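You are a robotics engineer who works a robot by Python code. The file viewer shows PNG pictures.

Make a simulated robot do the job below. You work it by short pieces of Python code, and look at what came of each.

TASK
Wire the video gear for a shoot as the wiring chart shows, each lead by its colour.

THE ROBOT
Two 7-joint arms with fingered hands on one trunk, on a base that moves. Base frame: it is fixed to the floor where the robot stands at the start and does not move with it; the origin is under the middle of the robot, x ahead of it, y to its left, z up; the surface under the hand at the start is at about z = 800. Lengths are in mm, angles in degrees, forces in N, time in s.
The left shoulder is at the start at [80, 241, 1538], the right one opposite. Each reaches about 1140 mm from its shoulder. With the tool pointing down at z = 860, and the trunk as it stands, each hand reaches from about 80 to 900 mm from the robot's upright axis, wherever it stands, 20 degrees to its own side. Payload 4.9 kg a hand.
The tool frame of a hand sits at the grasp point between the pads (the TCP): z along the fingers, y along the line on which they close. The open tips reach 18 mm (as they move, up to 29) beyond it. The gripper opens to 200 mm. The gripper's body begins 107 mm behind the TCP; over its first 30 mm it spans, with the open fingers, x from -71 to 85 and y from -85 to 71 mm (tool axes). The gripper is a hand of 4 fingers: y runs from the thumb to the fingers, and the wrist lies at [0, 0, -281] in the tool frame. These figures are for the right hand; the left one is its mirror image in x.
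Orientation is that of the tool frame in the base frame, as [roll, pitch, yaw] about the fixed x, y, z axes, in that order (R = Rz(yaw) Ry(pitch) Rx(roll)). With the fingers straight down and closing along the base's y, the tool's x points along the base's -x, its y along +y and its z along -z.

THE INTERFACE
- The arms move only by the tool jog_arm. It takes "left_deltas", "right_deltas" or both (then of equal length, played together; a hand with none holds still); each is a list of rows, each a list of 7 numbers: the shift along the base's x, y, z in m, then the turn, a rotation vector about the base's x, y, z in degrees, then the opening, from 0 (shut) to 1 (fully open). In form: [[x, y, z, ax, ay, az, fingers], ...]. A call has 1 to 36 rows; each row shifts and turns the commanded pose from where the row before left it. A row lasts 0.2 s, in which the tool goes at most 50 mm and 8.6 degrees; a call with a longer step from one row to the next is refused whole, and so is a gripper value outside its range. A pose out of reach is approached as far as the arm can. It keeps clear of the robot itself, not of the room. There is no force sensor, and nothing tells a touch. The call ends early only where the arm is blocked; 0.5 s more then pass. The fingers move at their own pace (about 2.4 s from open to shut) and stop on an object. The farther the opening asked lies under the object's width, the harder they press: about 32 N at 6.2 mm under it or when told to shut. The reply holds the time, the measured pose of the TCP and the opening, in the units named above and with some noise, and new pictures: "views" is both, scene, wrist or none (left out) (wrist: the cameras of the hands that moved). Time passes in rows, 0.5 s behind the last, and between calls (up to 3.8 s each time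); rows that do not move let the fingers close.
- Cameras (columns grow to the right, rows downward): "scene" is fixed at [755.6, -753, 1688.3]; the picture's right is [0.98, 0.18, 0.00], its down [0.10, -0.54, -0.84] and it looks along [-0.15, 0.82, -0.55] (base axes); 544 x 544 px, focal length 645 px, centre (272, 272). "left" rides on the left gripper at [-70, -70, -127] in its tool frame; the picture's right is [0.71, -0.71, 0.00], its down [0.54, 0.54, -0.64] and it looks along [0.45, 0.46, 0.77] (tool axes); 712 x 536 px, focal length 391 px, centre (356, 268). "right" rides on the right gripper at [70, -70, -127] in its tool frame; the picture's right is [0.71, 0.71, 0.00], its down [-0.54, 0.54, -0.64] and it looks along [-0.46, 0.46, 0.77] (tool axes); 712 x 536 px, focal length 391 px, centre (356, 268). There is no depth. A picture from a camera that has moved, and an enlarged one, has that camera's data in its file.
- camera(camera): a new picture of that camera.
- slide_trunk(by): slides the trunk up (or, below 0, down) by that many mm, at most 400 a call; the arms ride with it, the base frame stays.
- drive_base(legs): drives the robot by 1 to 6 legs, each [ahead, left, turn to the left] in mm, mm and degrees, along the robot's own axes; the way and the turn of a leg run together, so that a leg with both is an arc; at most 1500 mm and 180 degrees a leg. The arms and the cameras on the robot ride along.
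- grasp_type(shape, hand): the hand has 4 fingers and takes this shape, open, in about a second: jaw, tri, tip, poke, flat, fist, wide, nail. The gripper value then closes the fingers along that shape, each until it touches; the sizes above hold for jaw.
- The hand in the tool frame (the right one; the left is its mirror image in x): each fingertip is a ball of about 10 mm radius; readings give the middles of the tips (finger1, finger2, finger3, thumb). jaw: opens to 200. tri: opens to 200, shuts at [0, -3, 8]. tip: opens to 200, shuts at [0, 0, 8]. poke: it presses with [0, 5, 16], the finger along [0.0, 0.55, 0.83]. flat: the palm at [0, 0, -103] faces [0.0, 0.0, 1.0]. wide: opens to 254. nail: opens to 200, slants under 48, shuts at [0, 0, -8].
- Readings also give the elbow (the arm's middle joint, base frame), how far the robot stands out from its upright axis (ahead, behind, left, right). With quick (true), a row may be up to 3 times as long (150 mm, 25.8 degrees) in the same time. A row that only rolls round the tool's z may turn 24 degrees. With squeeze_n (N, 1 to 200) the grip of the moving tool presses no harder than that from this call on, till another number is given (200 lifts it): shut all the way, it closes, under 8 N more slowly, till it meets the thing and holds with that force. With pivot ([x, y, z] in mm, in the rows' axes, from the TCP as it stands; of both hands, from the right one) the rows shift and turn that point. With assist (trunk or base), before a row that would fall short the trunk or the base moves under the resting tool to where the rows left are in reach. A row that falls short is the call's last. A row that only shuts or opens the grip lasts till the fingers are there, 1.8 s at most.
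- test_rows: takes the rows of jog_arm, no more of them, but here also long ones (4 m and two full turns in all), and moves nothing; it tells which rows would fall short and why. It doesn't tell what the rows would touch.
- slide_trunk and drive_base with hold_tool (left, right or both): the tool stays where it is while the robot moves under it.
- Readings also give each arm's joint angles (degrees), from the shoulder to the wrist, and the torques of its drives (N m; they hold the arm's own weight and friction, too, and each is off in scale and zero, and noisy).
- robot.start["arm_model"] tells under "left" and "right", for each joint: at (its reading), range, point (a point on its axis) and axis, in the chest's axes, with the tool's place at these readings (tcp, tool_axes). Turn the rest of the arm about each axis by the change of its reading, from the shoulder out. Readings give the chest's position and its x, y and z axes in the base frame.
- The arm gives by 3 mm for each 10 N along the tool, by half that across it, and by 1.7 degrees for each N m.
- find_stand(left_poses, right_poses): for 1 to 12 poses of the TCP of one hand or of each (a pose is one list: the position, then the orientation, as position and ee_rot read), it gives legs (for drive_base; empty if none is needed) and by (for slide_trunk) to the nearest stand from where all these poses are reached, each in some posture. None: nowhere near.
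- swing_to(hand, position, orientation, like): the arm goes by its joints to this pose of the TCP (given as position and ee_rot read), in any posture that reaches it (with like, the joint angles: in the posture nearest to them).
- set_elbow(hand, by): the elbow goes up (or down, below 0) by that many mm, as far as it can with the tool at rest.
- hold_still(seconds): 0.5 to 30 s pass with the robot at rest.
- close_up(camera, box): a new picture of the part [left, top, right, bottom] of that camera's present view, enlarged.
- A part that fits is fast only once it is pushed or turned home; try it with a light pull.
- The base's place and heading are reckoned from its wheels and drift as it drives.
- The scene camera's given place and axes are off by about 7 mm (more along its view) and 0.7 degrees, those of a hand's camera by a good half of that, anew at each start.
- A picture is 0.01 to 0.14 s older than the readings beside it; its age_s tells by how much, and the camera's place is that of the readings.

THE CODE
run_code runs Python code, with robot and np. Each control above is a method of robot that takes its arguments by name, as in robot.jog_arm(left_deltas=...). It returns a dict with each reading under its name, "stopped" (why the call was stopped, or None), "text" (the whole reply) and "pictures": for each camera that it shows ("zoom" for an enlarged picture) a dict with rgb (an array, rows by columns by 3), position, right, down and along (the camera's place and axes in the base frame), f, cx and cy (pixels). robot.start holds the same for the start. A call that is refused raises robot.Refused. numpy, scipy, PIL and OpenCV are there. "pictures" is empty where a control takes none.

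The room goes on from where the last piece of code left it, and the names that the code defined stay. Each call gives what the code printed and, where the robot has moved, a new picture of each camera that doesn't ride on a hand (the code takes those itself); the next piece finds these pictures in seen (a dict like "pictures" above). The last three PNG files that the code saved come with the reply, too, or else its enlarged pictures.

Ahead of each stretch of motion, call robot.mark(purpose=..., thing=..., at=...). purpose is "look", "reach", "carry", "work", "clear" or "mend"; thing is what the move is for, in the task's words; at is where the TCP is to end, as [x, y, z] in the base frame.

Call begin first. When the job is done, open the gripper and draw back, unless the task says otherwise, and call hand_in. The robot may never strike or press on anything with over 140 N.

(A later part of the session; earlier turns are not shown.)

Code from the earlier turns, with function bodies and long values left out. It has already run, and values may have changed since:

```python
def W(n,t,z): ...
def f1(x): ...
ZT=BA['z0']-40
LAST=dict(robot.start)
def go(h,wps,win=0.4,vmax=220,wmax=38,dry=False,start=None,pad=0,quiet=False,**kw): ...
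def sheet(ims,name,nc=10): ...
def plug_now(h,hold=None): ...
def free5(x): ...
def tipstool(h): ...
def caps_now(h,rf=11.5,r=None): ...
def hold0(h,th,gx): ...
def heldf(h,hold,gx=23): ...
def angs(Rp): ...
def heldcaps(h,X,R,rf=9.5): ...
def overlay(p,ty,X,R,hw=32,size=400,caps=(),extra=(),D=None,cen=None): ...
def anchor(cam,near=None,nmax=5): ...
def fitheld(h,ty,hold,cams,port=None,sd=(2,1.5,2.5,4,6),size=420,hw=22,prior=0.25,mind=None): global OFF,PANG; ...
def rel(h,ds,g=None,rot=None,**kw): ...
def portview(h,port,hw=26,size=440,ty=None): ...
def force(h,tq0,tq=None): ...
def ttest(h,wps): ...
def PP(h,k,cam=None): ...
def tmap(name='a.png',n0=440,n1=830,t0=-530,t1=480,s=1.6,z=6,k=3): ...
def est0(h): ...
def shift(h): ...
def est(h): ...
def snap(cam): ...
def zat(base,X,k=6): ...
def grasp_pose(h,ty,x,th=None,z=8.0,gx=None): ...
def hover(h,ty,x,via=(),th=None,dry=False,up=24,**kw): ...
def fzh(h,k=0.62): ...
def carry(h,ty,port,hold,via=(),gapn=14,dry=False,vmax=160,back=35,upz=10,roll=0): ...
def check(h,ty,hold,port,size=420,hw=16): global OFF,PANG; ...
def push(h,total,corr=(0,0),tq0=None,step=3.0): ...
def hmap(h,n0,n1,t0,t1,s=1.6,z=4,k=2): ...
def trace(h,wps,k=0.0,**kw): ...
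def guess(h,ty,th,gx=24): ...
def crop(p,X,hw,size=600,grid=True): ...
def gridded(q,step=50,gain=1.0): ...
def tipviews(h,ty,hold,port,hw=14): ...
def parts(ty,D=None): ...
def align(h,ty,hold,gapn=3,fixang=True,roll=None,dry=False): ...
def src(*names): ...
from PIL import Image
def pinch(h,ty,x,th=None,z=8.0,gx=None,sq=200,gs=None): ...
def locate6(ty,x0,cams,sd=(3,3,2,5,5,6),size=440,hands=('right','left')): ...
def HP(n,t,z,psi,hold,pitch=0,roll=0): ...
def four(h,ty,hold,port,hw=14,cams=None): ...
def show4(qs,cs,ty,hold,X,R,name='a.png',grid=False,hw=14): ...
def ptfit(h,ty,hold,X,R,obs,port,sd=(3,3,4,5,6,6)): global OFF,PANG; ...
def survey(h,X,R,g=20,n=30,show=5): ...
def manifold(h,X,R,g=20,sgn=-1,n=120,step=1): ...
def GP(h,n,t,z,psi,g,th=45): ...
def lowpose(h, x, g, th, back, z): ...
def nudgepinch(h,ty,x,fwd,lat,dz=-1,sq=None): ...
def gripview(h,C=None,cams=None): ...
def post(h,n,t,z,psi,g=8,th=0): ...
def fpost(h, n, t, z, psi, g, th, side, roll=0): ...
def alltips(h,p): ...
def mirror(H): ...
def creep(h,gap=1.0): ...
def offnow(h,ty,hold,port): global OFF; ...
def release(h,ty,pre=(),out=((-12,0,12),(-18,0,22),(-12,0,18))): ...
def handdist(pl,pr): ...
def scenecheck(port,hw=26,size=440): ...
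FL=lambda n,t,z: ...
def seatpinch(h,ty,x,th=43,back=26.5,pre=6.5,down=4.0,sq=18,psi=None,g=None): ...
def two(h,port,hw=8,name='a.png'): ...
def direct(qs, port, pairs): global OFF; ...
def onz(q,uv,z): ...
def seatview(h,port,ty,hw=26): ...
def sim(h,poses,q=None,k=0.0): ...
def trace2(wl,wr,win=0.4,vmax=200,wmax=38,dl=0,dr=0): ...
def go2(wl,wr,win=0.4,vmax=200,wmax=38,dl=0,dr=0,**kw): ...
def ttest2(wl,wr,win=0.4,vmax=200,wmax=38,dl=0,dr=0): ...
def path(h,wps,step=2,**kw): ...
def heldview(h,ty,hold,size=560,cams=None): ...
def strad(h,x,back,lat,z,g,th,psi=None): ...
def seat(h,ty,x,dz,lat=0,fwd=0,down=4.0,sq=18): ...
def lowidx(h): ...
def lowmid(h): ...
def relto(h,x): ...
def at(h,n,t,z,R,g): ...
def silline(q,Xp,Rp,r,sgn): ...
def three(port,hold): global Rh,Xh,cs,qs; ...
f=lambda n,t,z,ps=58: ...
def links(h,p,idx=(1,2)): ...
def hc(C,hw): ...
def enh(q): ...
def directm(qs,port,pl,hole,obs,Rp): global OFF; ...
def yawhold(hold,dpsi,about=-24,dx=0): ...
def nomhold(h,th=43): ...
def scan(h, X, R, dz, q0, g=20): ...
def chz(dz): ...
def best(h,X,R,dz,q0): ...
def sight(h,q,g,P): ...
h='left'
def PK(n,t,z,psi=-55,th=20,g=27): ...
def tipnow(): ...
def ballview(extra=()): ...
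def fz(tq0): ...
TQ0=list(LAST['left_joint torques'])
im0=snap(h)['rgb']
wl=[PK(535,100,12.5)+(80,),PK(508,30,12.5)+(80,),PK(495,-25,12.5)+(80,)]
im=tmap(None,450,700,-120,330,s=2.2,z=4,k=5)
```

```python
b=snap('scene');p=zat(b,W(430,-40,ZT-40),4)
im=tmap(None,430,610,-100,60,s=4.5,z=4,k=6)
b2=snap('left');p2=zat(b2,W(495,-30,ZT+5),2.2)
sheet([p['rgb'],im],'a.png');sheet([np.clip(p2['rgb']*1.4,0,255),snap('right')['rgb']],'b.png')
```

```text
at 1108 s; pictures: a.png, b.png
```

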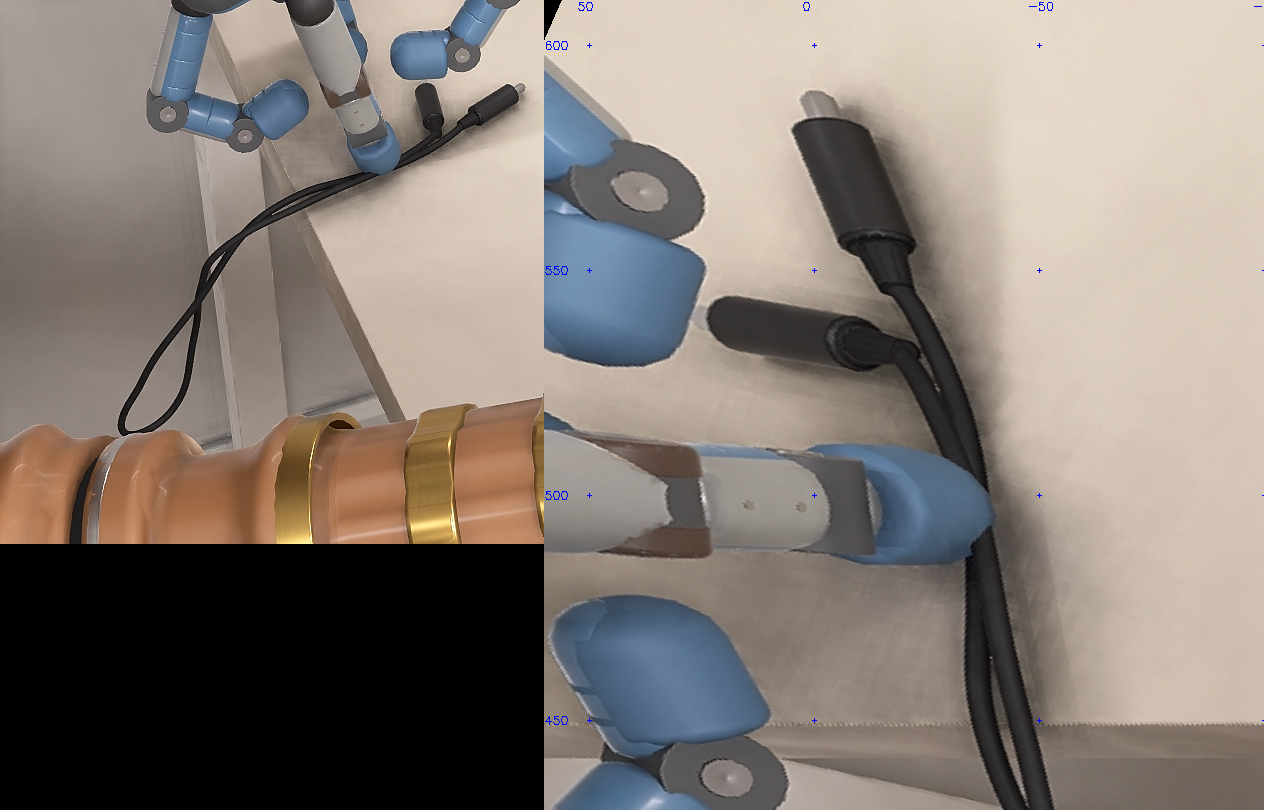

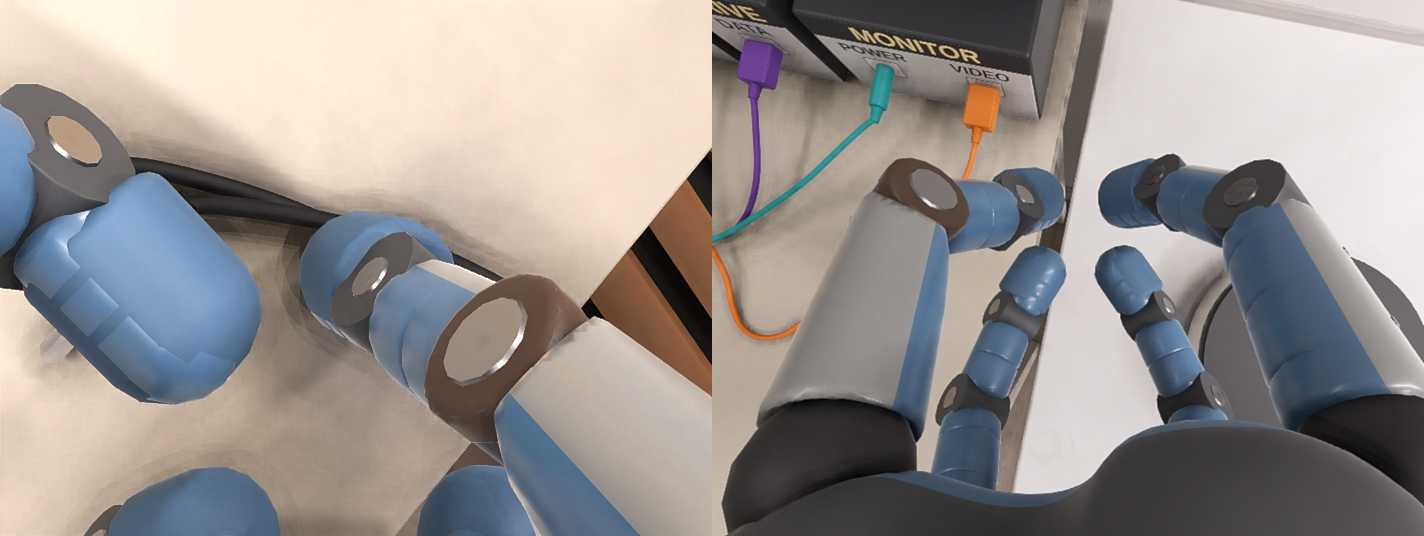

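```python
robot.mark(purpose='mend',thing='black lead',at=f1(PK(560,-125,12.3)[0]))
go(h,[PK(502,-42,12.3)+(30,),PK(520,-66,12.3)+(40,)],win=0.2,quiet=True);print(tipnow(),fz(TQ0))
b=snap('scene');p=zat(b,W(450,-60,ZT-30),3.6)
im=tmap(None,430,680,-200,60,s=3,z=4,k=5)
sheet([p['rgb'],im],'a.png')
```

```text
[521.2 -64.2  12.3] [-0.6, -2.4, -1.9]
at 1110 s; pictures: scene, a.png
```

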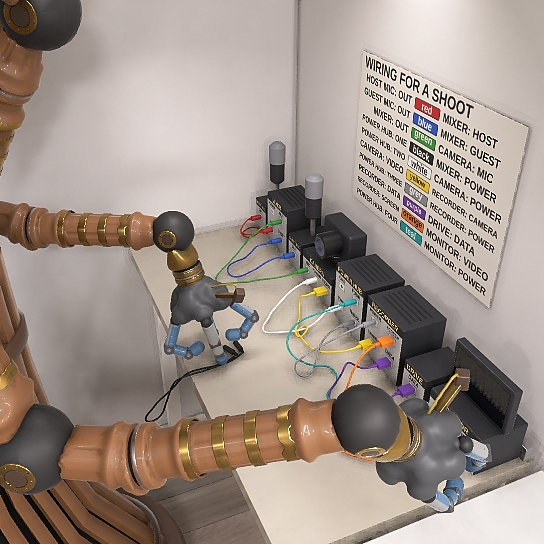

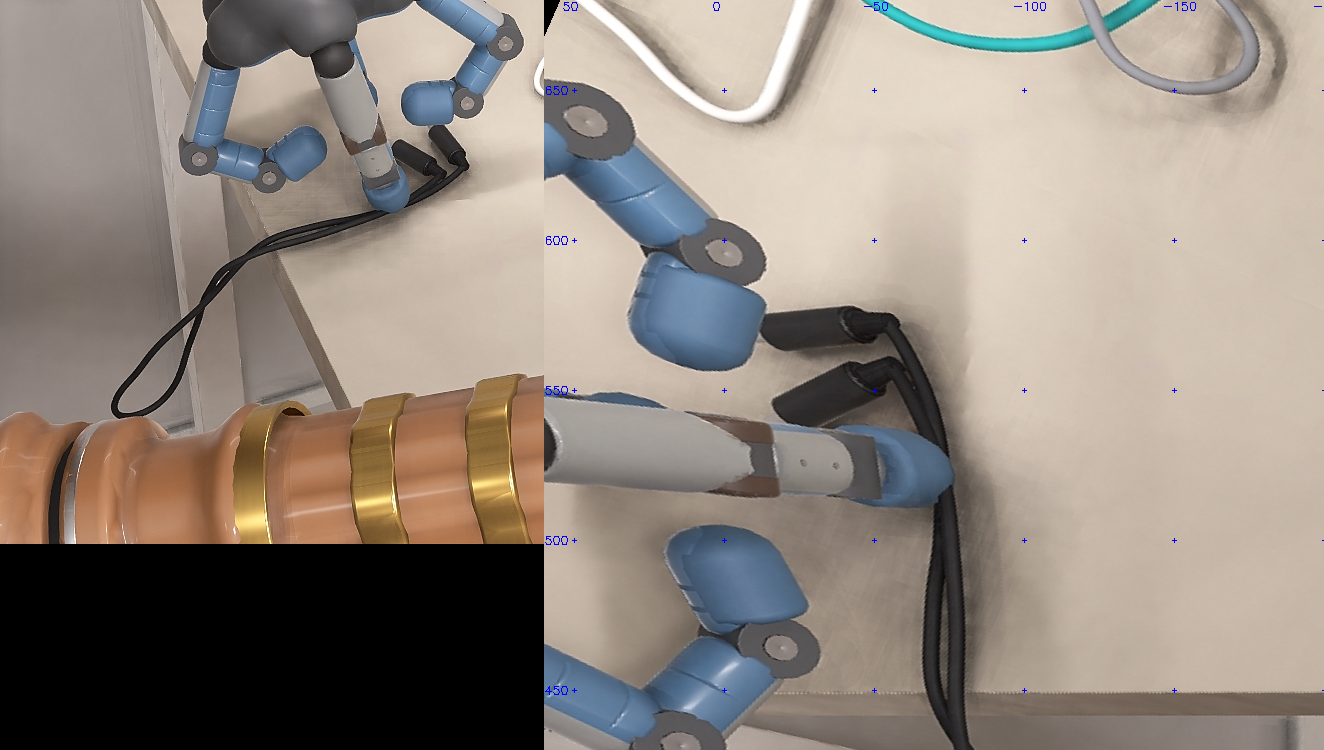

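```python
go(h,[PK(545,-88,12.3)+(45,),PK(560,-108,12.3)+(45,),PK(563,-140,12.3)+(45,)],win=0.3,quiet=True);print(tipnow(),fz(TQ0))
b=snap('scene');p=zat(b,W(470,-130,ZT-20),3.6)
im=tmap(None,430,700,-280,-20,s=3,z=4,k=5)
sheet([p['rgb'],im],'a.png')
```

```text
[ 563.  -140.1   12.2] [-1.2, -2.1, 2.1]
at 1114 s; pictures: scene, a.png
```

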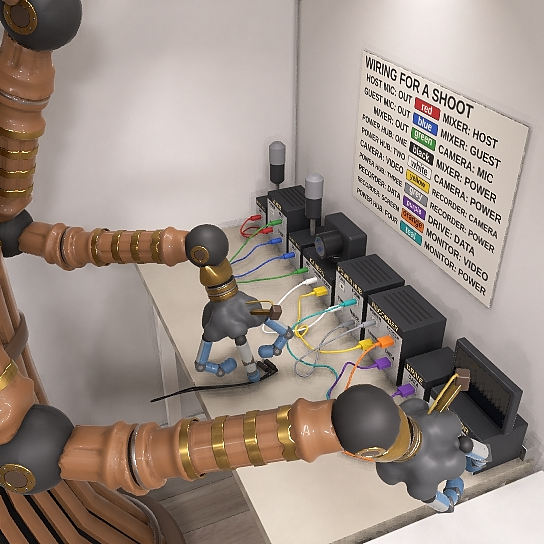

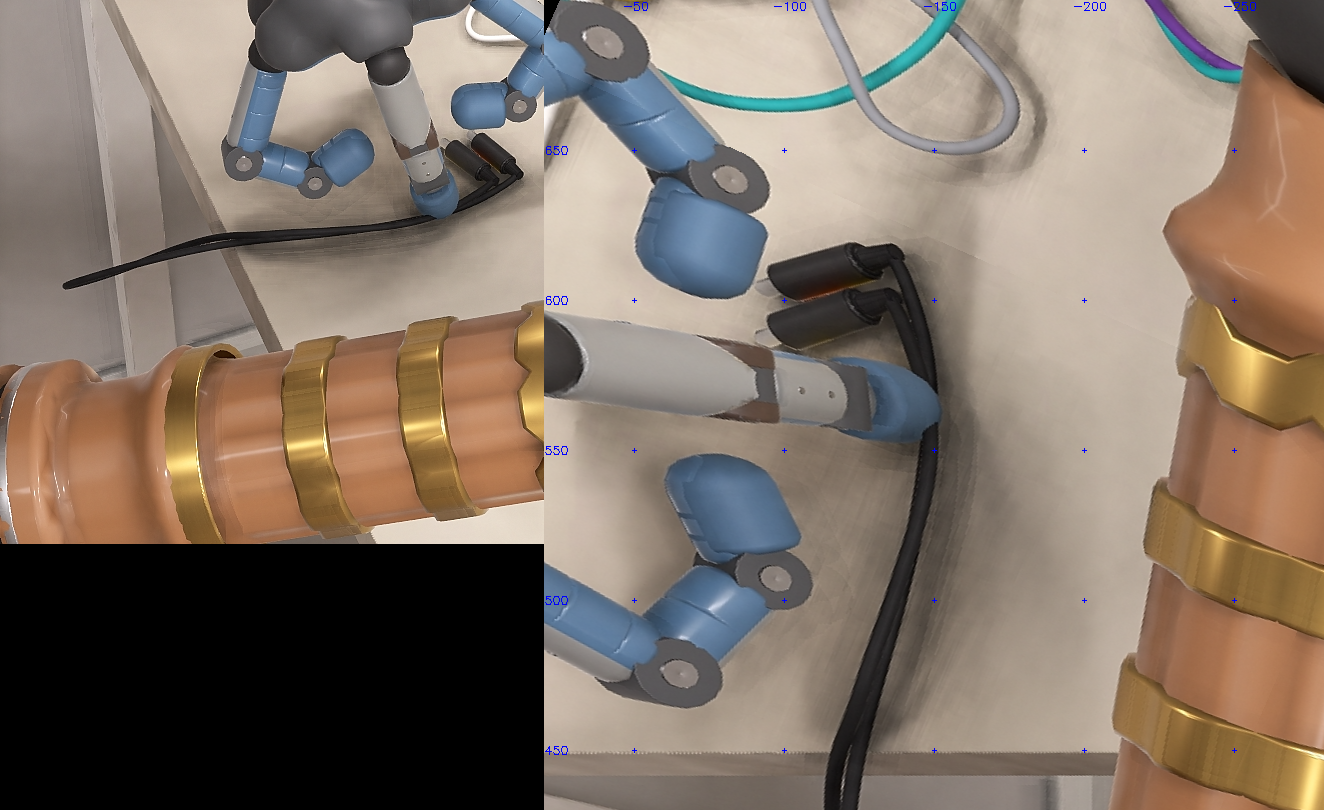

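```python
robot.mark(purpose='reach',thing='black lead plug',at=f1(PK(610,-120,25)[0]))
go(h,[PK(563,-137,30)+(40,),PK(606,-120,38)+(80,)],win=0.2,quiet=True);print(tipnow(),fz(TQ0))
TQ1=list(LAST['left_joint torques'])
im=tmap(None,560,660,-190,-60,s=5.5,z=6,k=6)
im2=hmap('left',560,660,-190,-60,s=5.5,z=6,k=3)
sheet([im,np.clip(im2*1.3,0,255)],'a.png')
```

```text
[ 606.7 -122.2   37. ] [-1.2, -1.5, 2.3]
at 1117 s; pictures: scene, a.png
```

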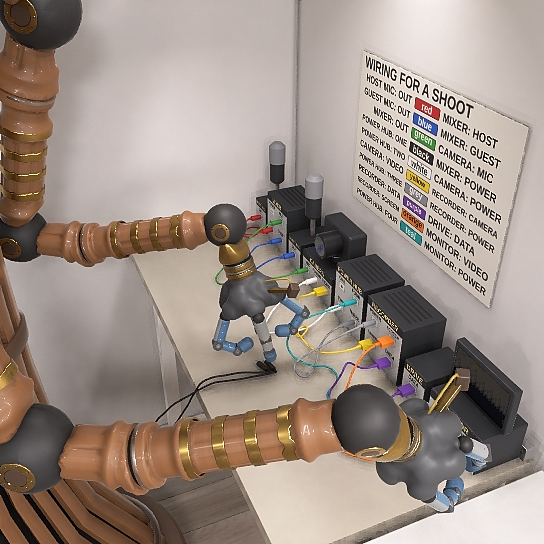

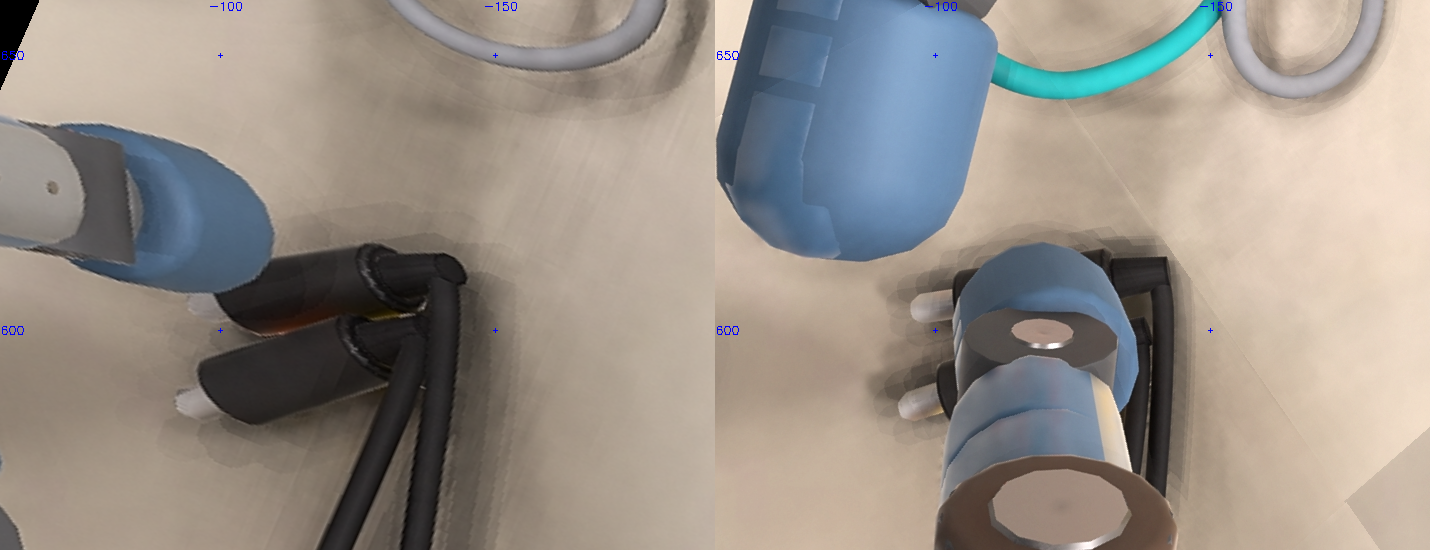

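```python
b=snap('scene');p=zat(b,W(450,-120,ZT-30),3.6)
im=tmap(None,430,660,-230,-30,s=3.4,z=4,k=5)
sheet([p['rgb'],im],'a.png');sheet([snap('left')['rgb']],'b.png')
```

```text
at 1117 s; pictures: a.png, b.png
```

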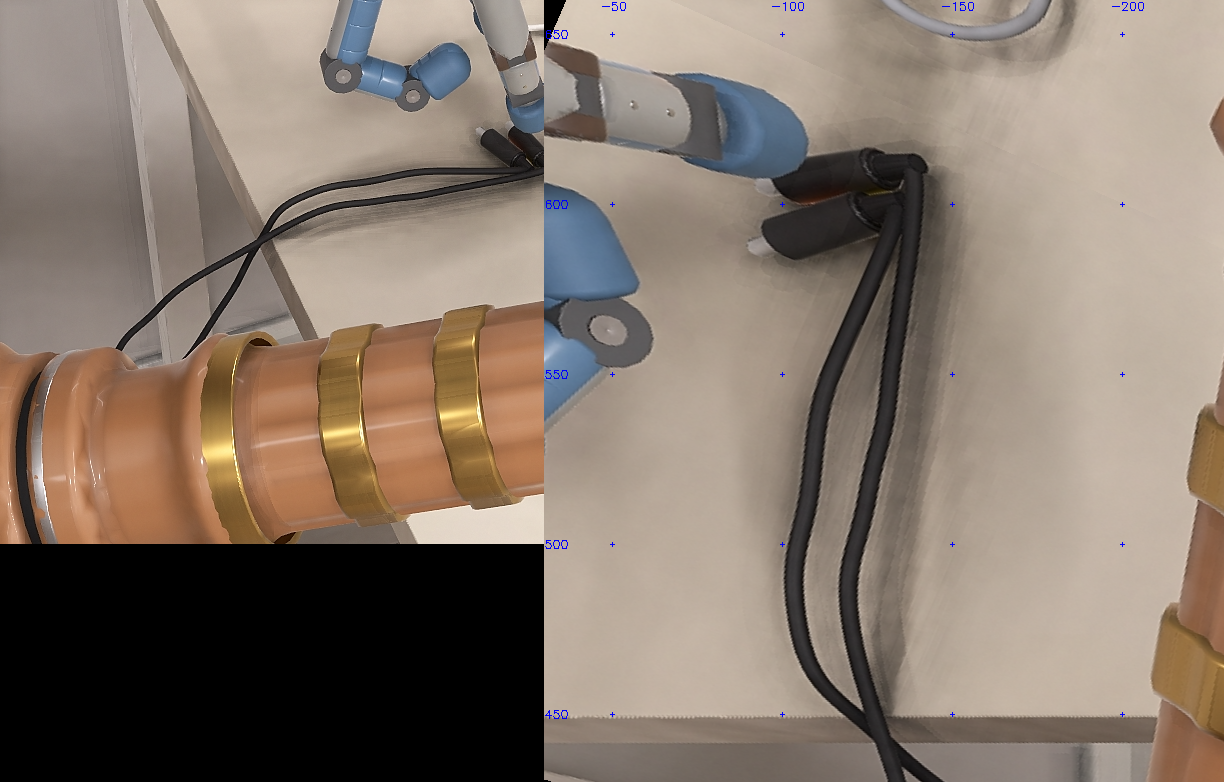

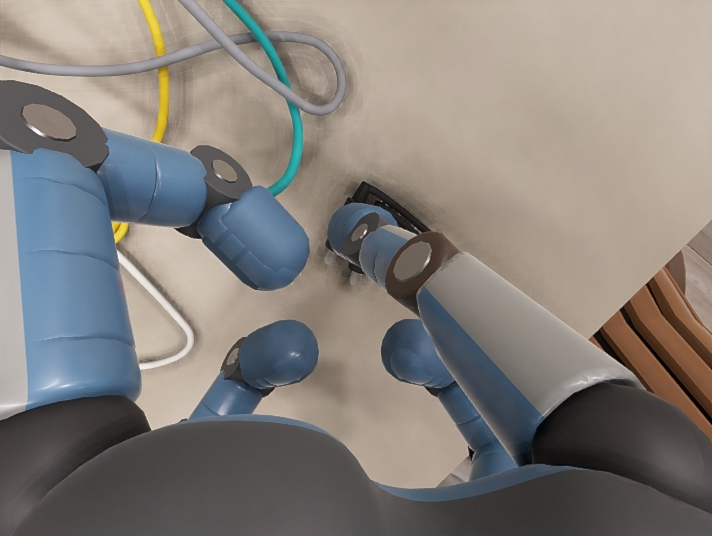

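```python
rel(h,[[0,0,-7],[0,0,-4],[0,0,-2.5]]);print(tipnow(),fz(TQ1))
robot.mark(purpose='work',thing='black lead plug',at=f1(PK(611,-205,24)[0]))
rel(h,[[0.5,-4,0],[1,-8,0],[1,-9,0],[1,-9,0]]);print(tipnow(),fz(TQ1))
im=tmap(None,540,660,-230,-60,s=4.2,z=6,k=6)
sheet([im,snap('left')['rgb']],'a.png')
```

```text
left t 1117.8 stop None gap 0.0 tq [-0.93, 3.3, -1.49, 15.28, 0.54, 0.95, 0.09] 
  tips [[-34.4, -0.2, -38.7], [0.2, 33.4, -39.5], [34.3, 0.2, -37.3], [-0.7, -0.2, 8.4]]
[ 607.3 -121.1   24.8] [0.3, -0.3, 0.2]
left t 1119.0 stop None gap 0.0 tq [-0.43, 4.21, -1.37, 15.0, 0.55, 0.93, 0.06] 
  tips [[-34.4, -0.2, -38.7], [0.2, 33.4, -39.5], [34.3, 0.2, -37.3], [-0.7, -0.2, 8.4]]
[ 610.7 -151.4   23.3] [0.3, -0.2, 0.1]
at 1119 s; pictures: scene, a.png
```

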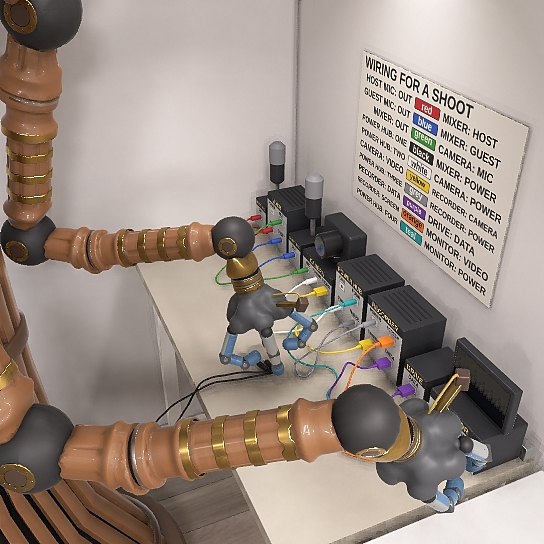

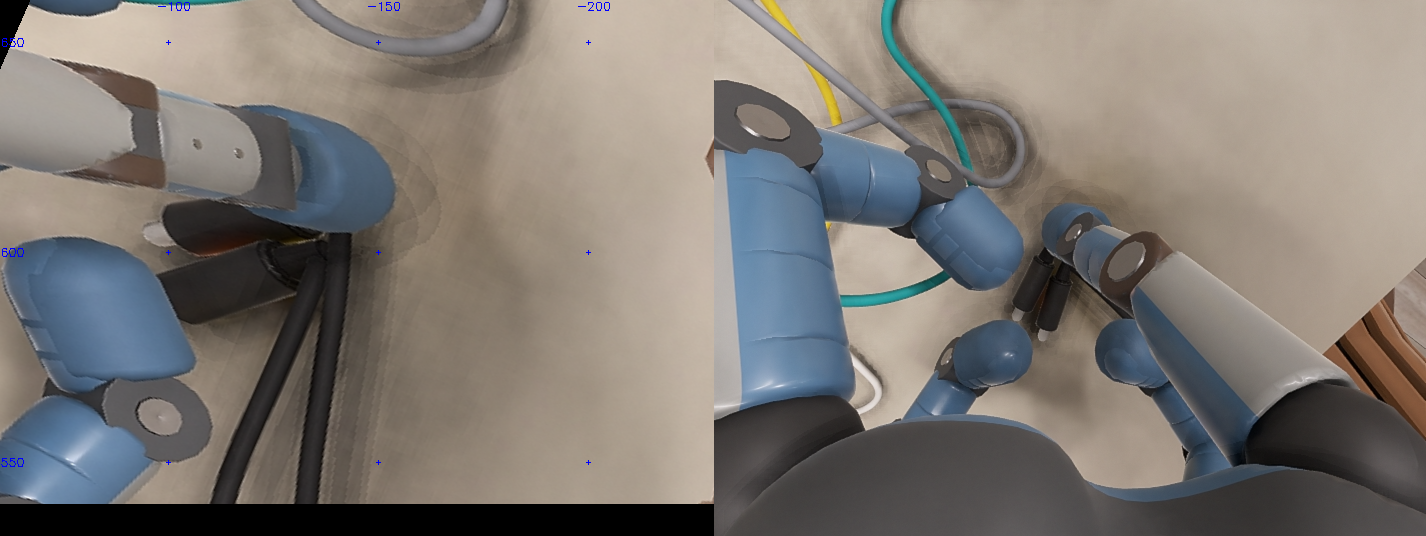

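```python
robot.mark(purpose='mend',thing='black lead plug',at=f1(PK(607,-120,20.5)[0]))
rel(h,[[-1,9,2],[-1.5,13,0],[-1,9,0],[0,1,-2],[0,0,-2],[0,0,-1.2]]);print(tipnow(),fz(TQ1));ballview()
```

```text
left t 1120.3 stop None gap 0.0 tq [-0.43, 1.76, -1.29, 12.45, 0.19, 0.58, 0.15] 
  tips [[-34.4, -0.2, -38.7], [0.2, 33.4, -39.5], [34.3, 0.2, -37.3], [-0.7, -0.2, 8.4]]
[ 608.2 -119.7   23.6] [1.0, -0.2, -5.6]
at 1120 s; pictures: scene, a.png
```

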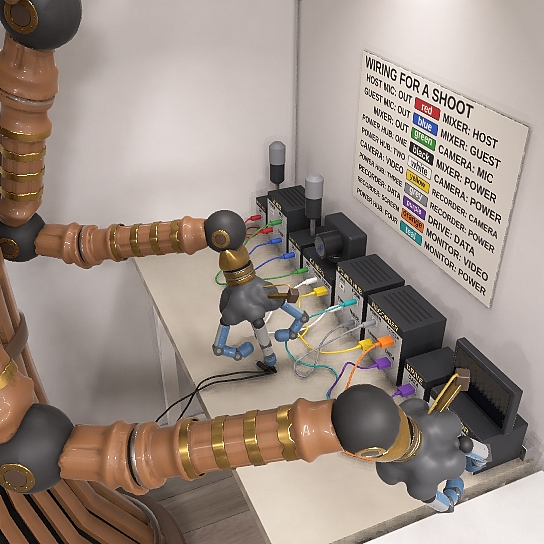

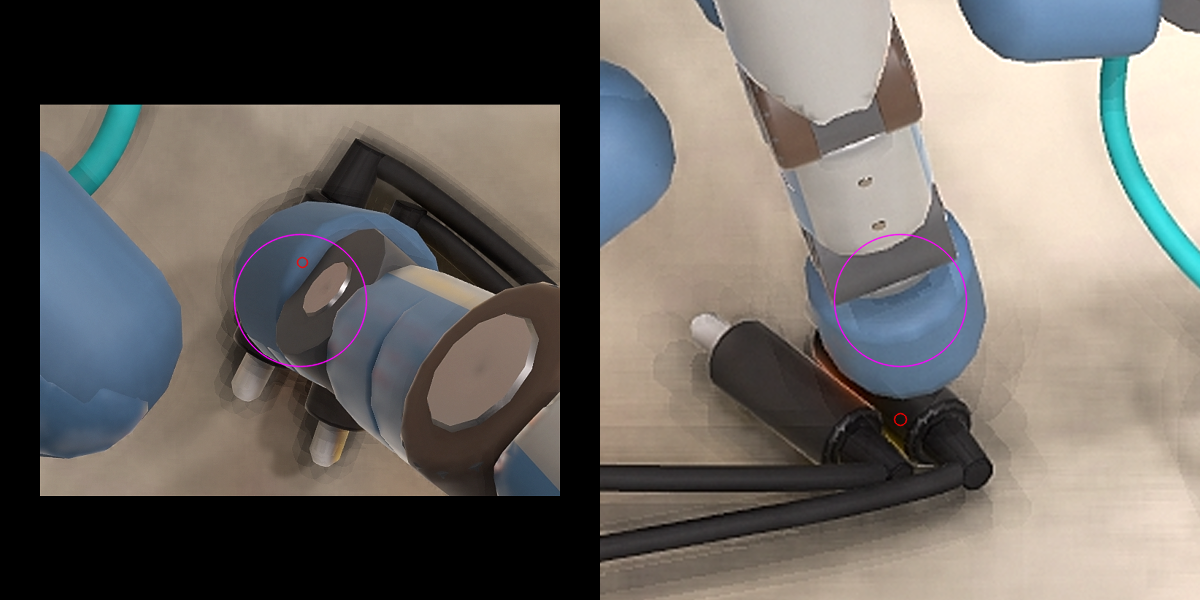

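```python
robot.mark(purpose='work',thing='black lead plug',at=f1(PK(611,-205,21)[0]))
rel(h,[[0.5,-4,0.3],[1,-8,0.2],[1,-9,0],[1,-9,0]]);print(tipnow(),fz(TQ1))
im=tmap(None,540,660,-230,-60,s=4.2,z=6,k=6)
sheet([im,snap('left')['rgb']],'a.png')
```

```text
left t 1121.7 stop None gap 0.0 tq [-1.19, 4.58, -1.85, 15.16, 0.56, 1.02, 0.07] 
  tips [[-34.4, -0.2, -38.7], [0.2, 33.4, -39.5], [34.3, 0.2, -37.3], [-0.7, -0.2, 8.4]]
[ 610.4 -146.9   22. ] [0.4, -0.8, 0.0]
at 1122 s; pictures: scene, a.png
```

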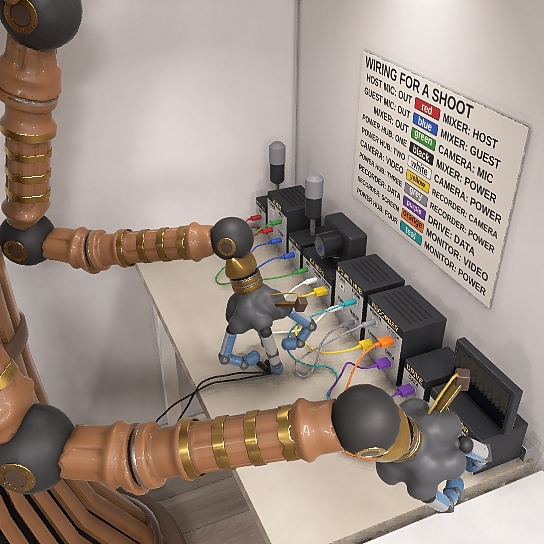

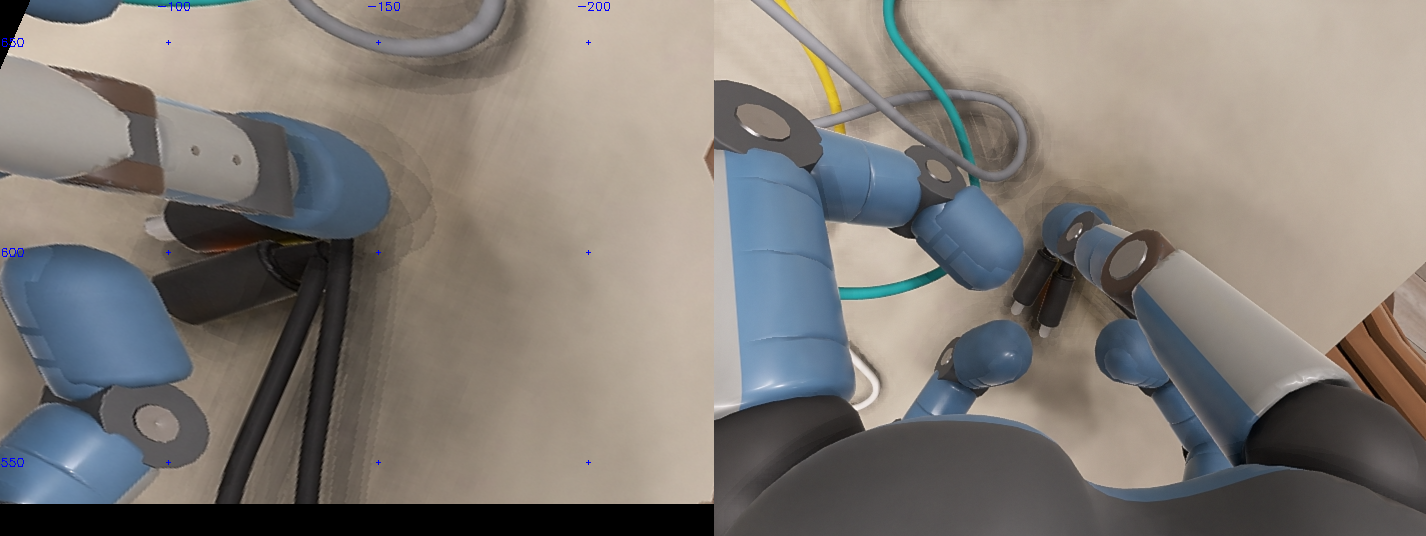

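```python
robot.mark(purpose='mend',thing='black lead',at=f1(PK(545,-166,26)[0]))
go(h,[PK(603,-168,26)+(70,),PK(548,-168,27)+(70,)],win=0.3,quiet=True);print(tipnow())
ims=[]
for z in (10,24):
    ims.append(np.vstack([np.clip(hmap('left',470,630,-175,-75,s=3.6,z=z,k=3)*1.3,0,255),tmap(None,470,630,-175,-75,s=3.6,z=z,k=6)]))
sheet(ims,'a.png');sheet([snap('left')['rgb']],'b.png')
```

```text
[ 550.2 -170.4   26.8]
at 1123 s; pictures: scene, a.png, b.png
```

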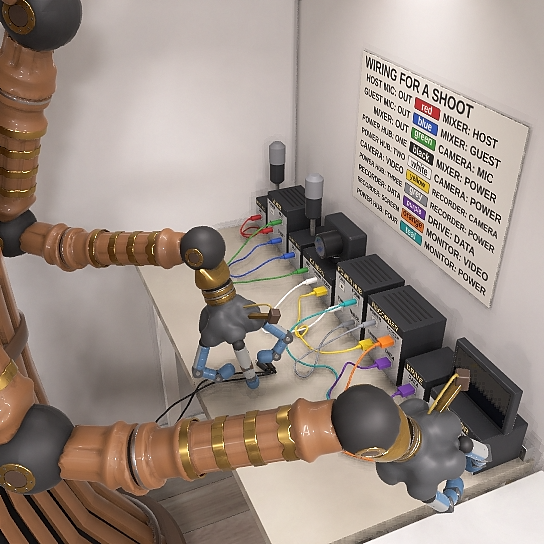

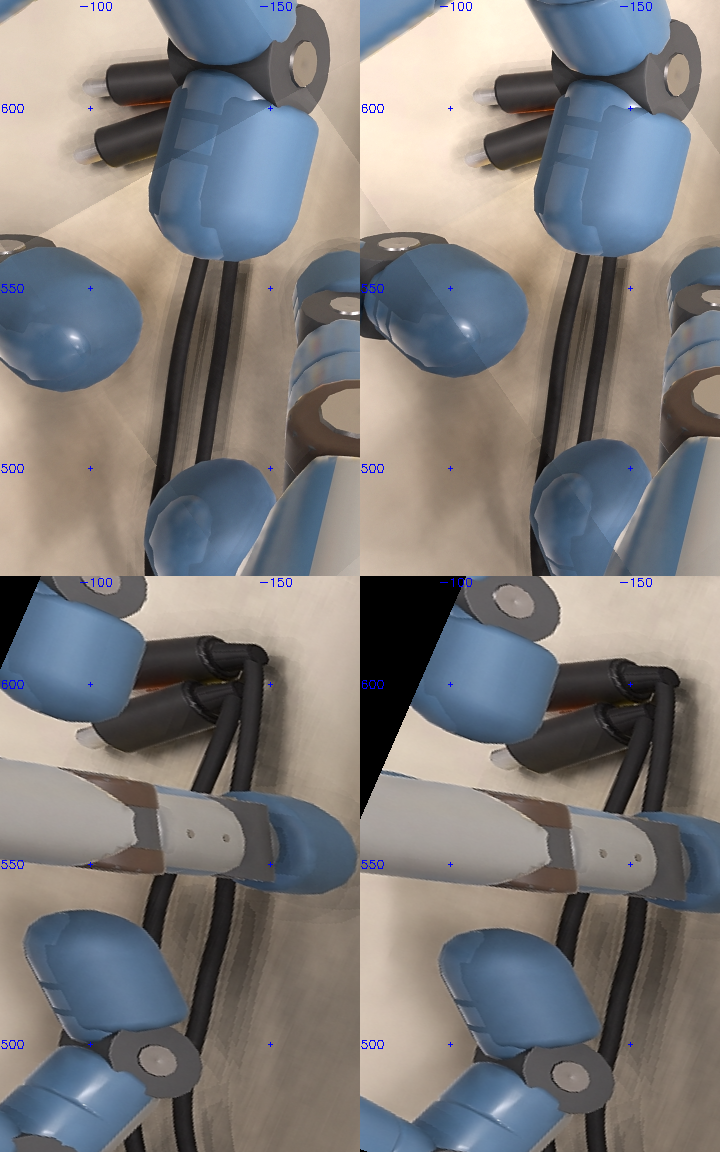

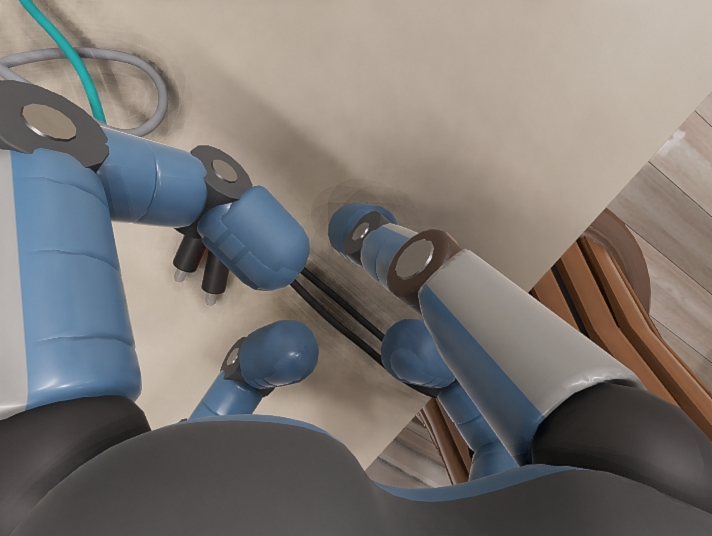

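```python
robot.mark(purpose='work',thing='black lead',at=f1(PK(548,-20,25)[0]))
go(h,[PK(546,-150,25.3)+(40,),PK(546,-90,25.3)+(45,)],win=0.2,quiet=True);print(tipnow())
im=tmap(None,440,660,-200,0,s=3.4,z=6,k=5)
sheet([im,snap('left')['rgb']],'a.png')
```

```text
[545.9 -88.5  25. ]
at 1128 s; pictures: scene, a.png
```

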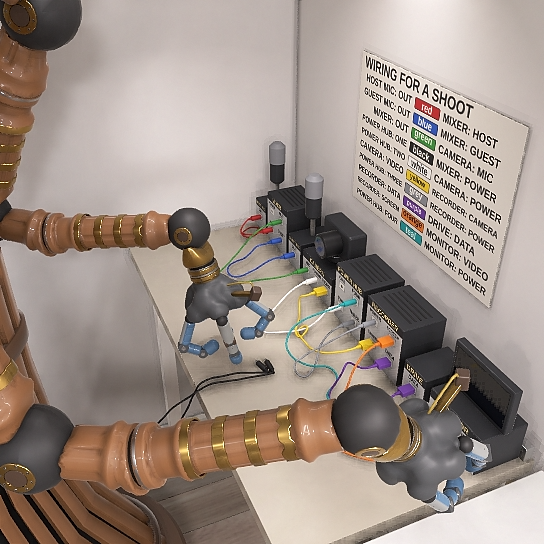

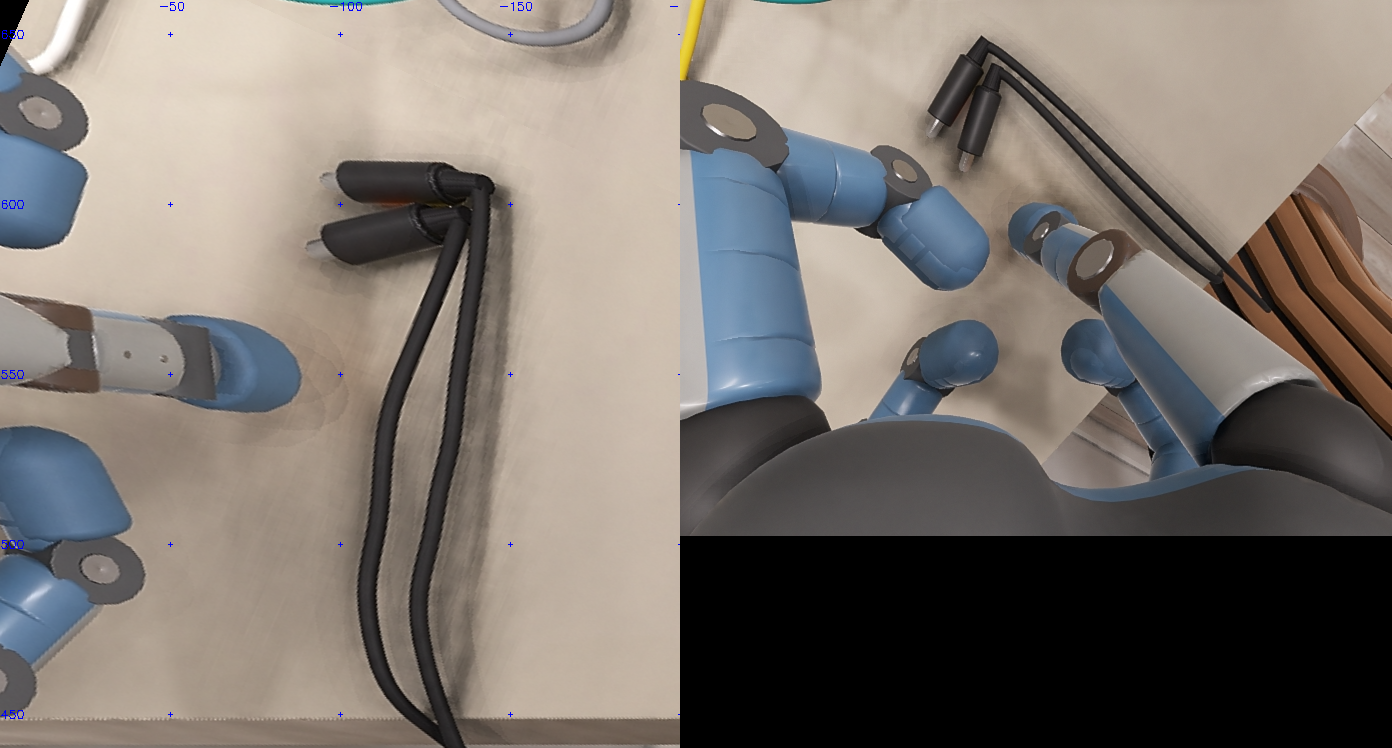

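```python
def darkcols(im,n0,n1,t0,t1,s,ns):
    out={}
    for n in ns:
        r=int((n1-n)*s);v=im[r-1:r+2].astype(float).mean((0,2))<75
        e=np.flatnonzero(np.diff(np.r_[0,v,0].astype(int)));out[n]=[round(t1-(a+b)/2/s,1) for a,b in zip(e[::2],e[1::2]) if b-a>2*s]
    return out
ns=(500,520,540,555,570,580)
for z in (8,16,24):
    a=hmap('left',480,600,-170,-100,s=5,z=z,k=3);b_=tmap(None,480,600,-170,-100,s=5,z=z,k=6)
    print(z,'wrist',darkcols(a,480,600,-170,-100,5,ns),'\n   scene',darkcols(b_,480,600,-170,-100,5,ns))
```

```text
8 wrist {500: [np.float64(-108.7), np.float64(-123.0), np.float64(-133.0)], 520: [np.float64(-125.6), np.float64(-135.2)], 540: [np.float64(-101.1), np.float64(-129.0), np.float64(-137.6)], 555: [np.float64(-132.0), np.float64(-139.4)], 570: [np.float64(-134.1), np.float64(-140.7)], 580: [np.float64(-135.6), np.float64(-141.4)]} 
   scene {500: [np.float64(-111.0), np.float64(-127.7)], 520: [np.float64(-113.3), np.float64(-131.6)], 540: [np.float64(-116.2), np.float64(-135.2)], 555: [np.float64(-121.7), np.float64(-137.3)], 570: [np.float64(-128.2), np.float64(-139.6)], 580: [np.float64(-132.3), np.float64(-141.4)]}
16 wrist {500: [np.float64(-107.7), np.float64(-122.7), np.float64(-132.4)], 520: [np.float64(-102.3), np.float64(-125.3), np.float64(-134.7)], 540: [np.float64(-101.7), np.float64(-128.7), np.float64(-137.0)], 555: [np.float64(-131.7), np.float64(-138.7)], 570: [np.float64(-133.8), np.float64(-140.1)], 580: [np.float64(-135.1), np.float64(-140.9)]} 
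   scene {500: [np.float64(-119.9), np.float64(-136.5)], 520: [np.float64(-121.9), np.float64(-140.7)], 540: [np.float64(-125.5), np.float64(-143.8)], 555: [np.float64(-131.5), np.float64(-146.0)], 570: [np.float64(-102.9), np.float64(-137.9), np.float64(-148.5)], 580: [np.float64(-117.7), np.float64(-141.7), np.float64(-150.2)]}
24 wrist {500: [np.float64(-122.5), np.float64(-131.9)], 520: [np.float64(-107.0), np.float64(-125.2), np.float64(-134.1)], 540: [np.float64(-101.8), np.float64(-128.4), np.float64(-136.4)], 555: [np.float64(-131.2), np.float64(-138.2)], 570: [np.float64(-133.6), np.float64(-139.6)], 580: [np.float64(-134.9), np.float64(-140.3)]} 
   scene {500: [np.float64(-128.9), np.float64(-145.3)], 520: [np.float64(-130.5), np.float64(-149.6)], 540: [np.float64(-101.4), np.float64(-135.0), np.float64(-152.4)], 555: [np.float64(-104.6), np.float64(-141.2), np.float64(-154.8)], 570: [np.float64(-107.9), np.float64(-147.5), np.float64(-157.3)], 580: [np.float64(-127.2), np.float64(-158.8)]}
at 1128 s; pictures: 5590_zoom.png, 5591_zoom.png, 5593_zoom.png
```

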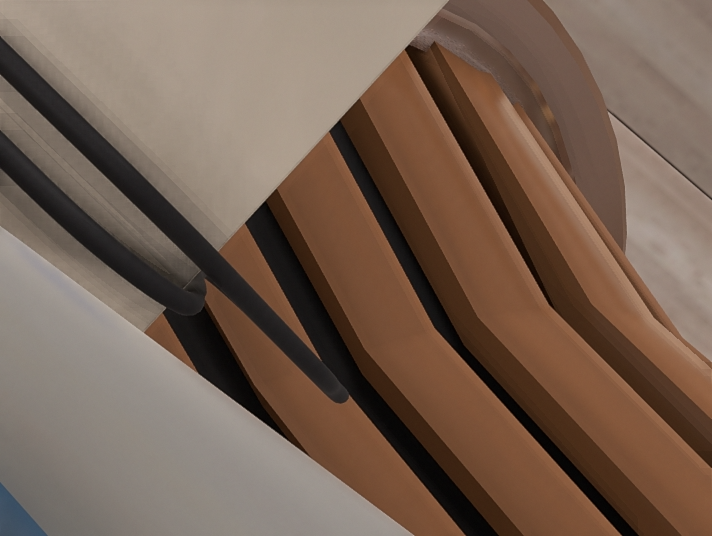

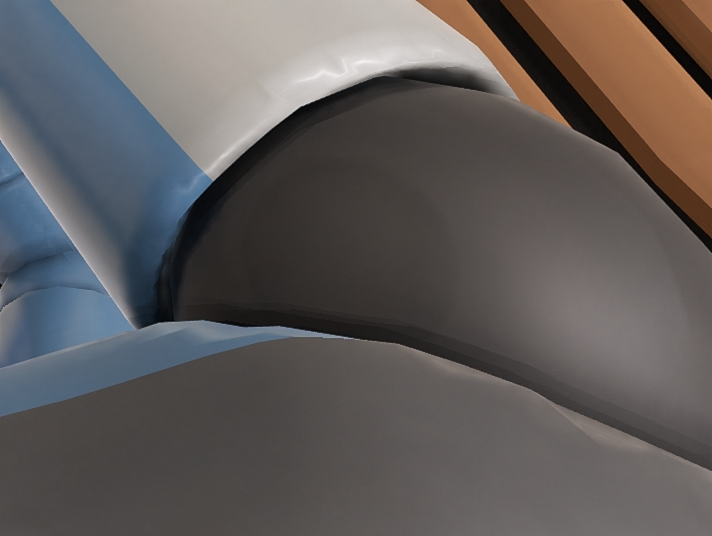

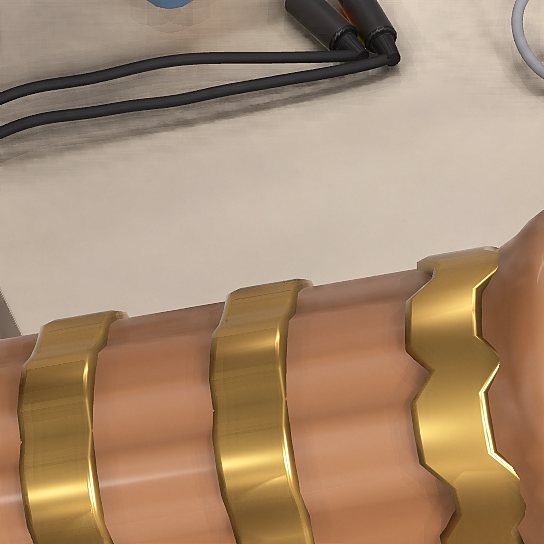

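```python
robot.mark(purpose='mend',thing='black lead',at=f1(PK(540,-135,14)[0]))
go(h,[PK(543,-105,40)+(70,),PK(540,-135,40)+(60,),PK(540,-135,14.5)+(35,)],win=0.2,quiet=True);print(tipnow());ballview()
im0=np.array(Image.open('a.png'));sheet([im0],'b.png')
robot.mark(purpose='work',thing='black lead',at=f1(PK(545,-20,12)[0]))
go(h,[PK(540,-125,12.5)+(25,),PK(541,-112,11.8)+(30,),PK(543,-80,11.8)+(45,)],win=0.2,quiet=True);print(tipnow())
im=tmap(None,440,660,-200,0,s=3.4,z=6,k=5)
sheet([im,snap('left')['rgb']],'a.png')
```

```text
[ 539.2 -136.8   13.9]
[542.5 -79.1  11.6]
at 1133 s; pictures: scene, b.png, a.png
```

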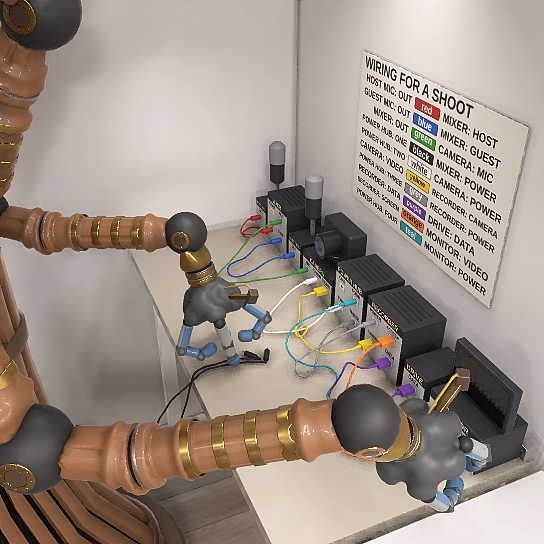

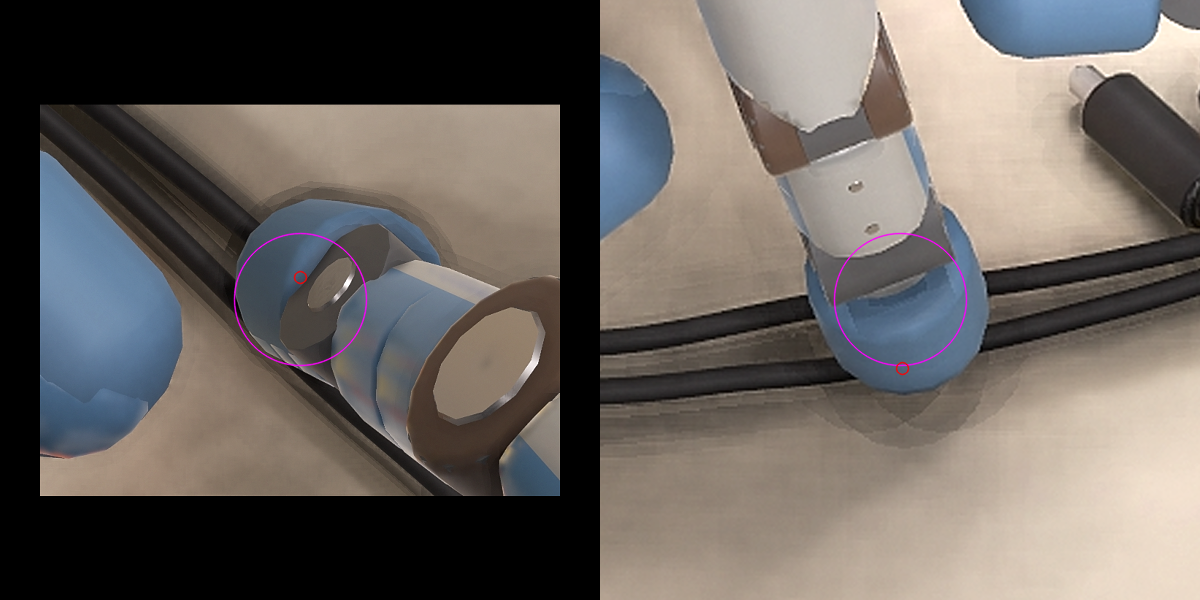

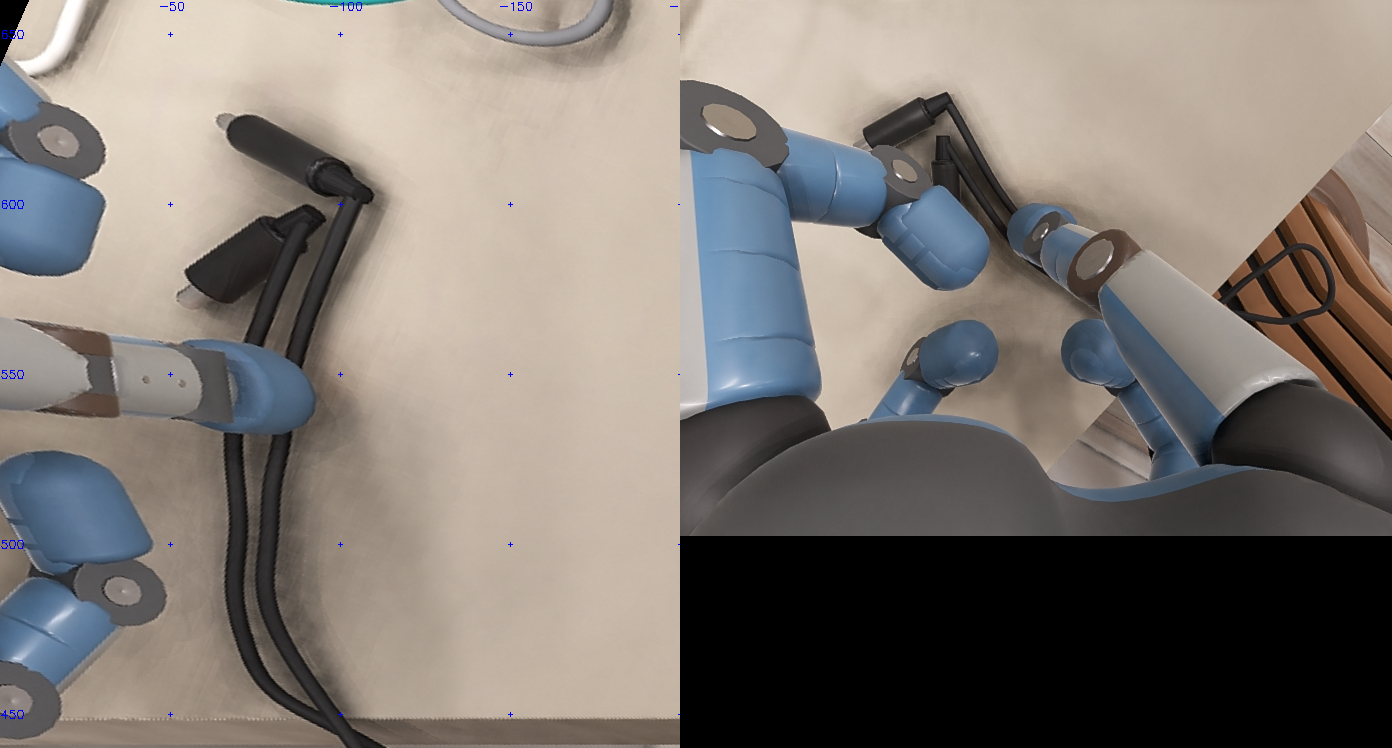

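```python
robot.mark(purpose='work',thing='black lead',at=f1(PK(545,-205,12)[0]))
go(h,[PK(543,-100,11.8)+(30,),PK(545,-150,11.8)+(50,)],win=0.2,quiet=True);print(tipnow())
im=tmap(None,440,660,-230,-20,s=3.4,z=6,k=5)
sheet([im,snap('left')['rgb']],'a.png')
```

```text
[ 543.5 -151.    13.6]
at 1136 s; pictures: scene, a.png
```

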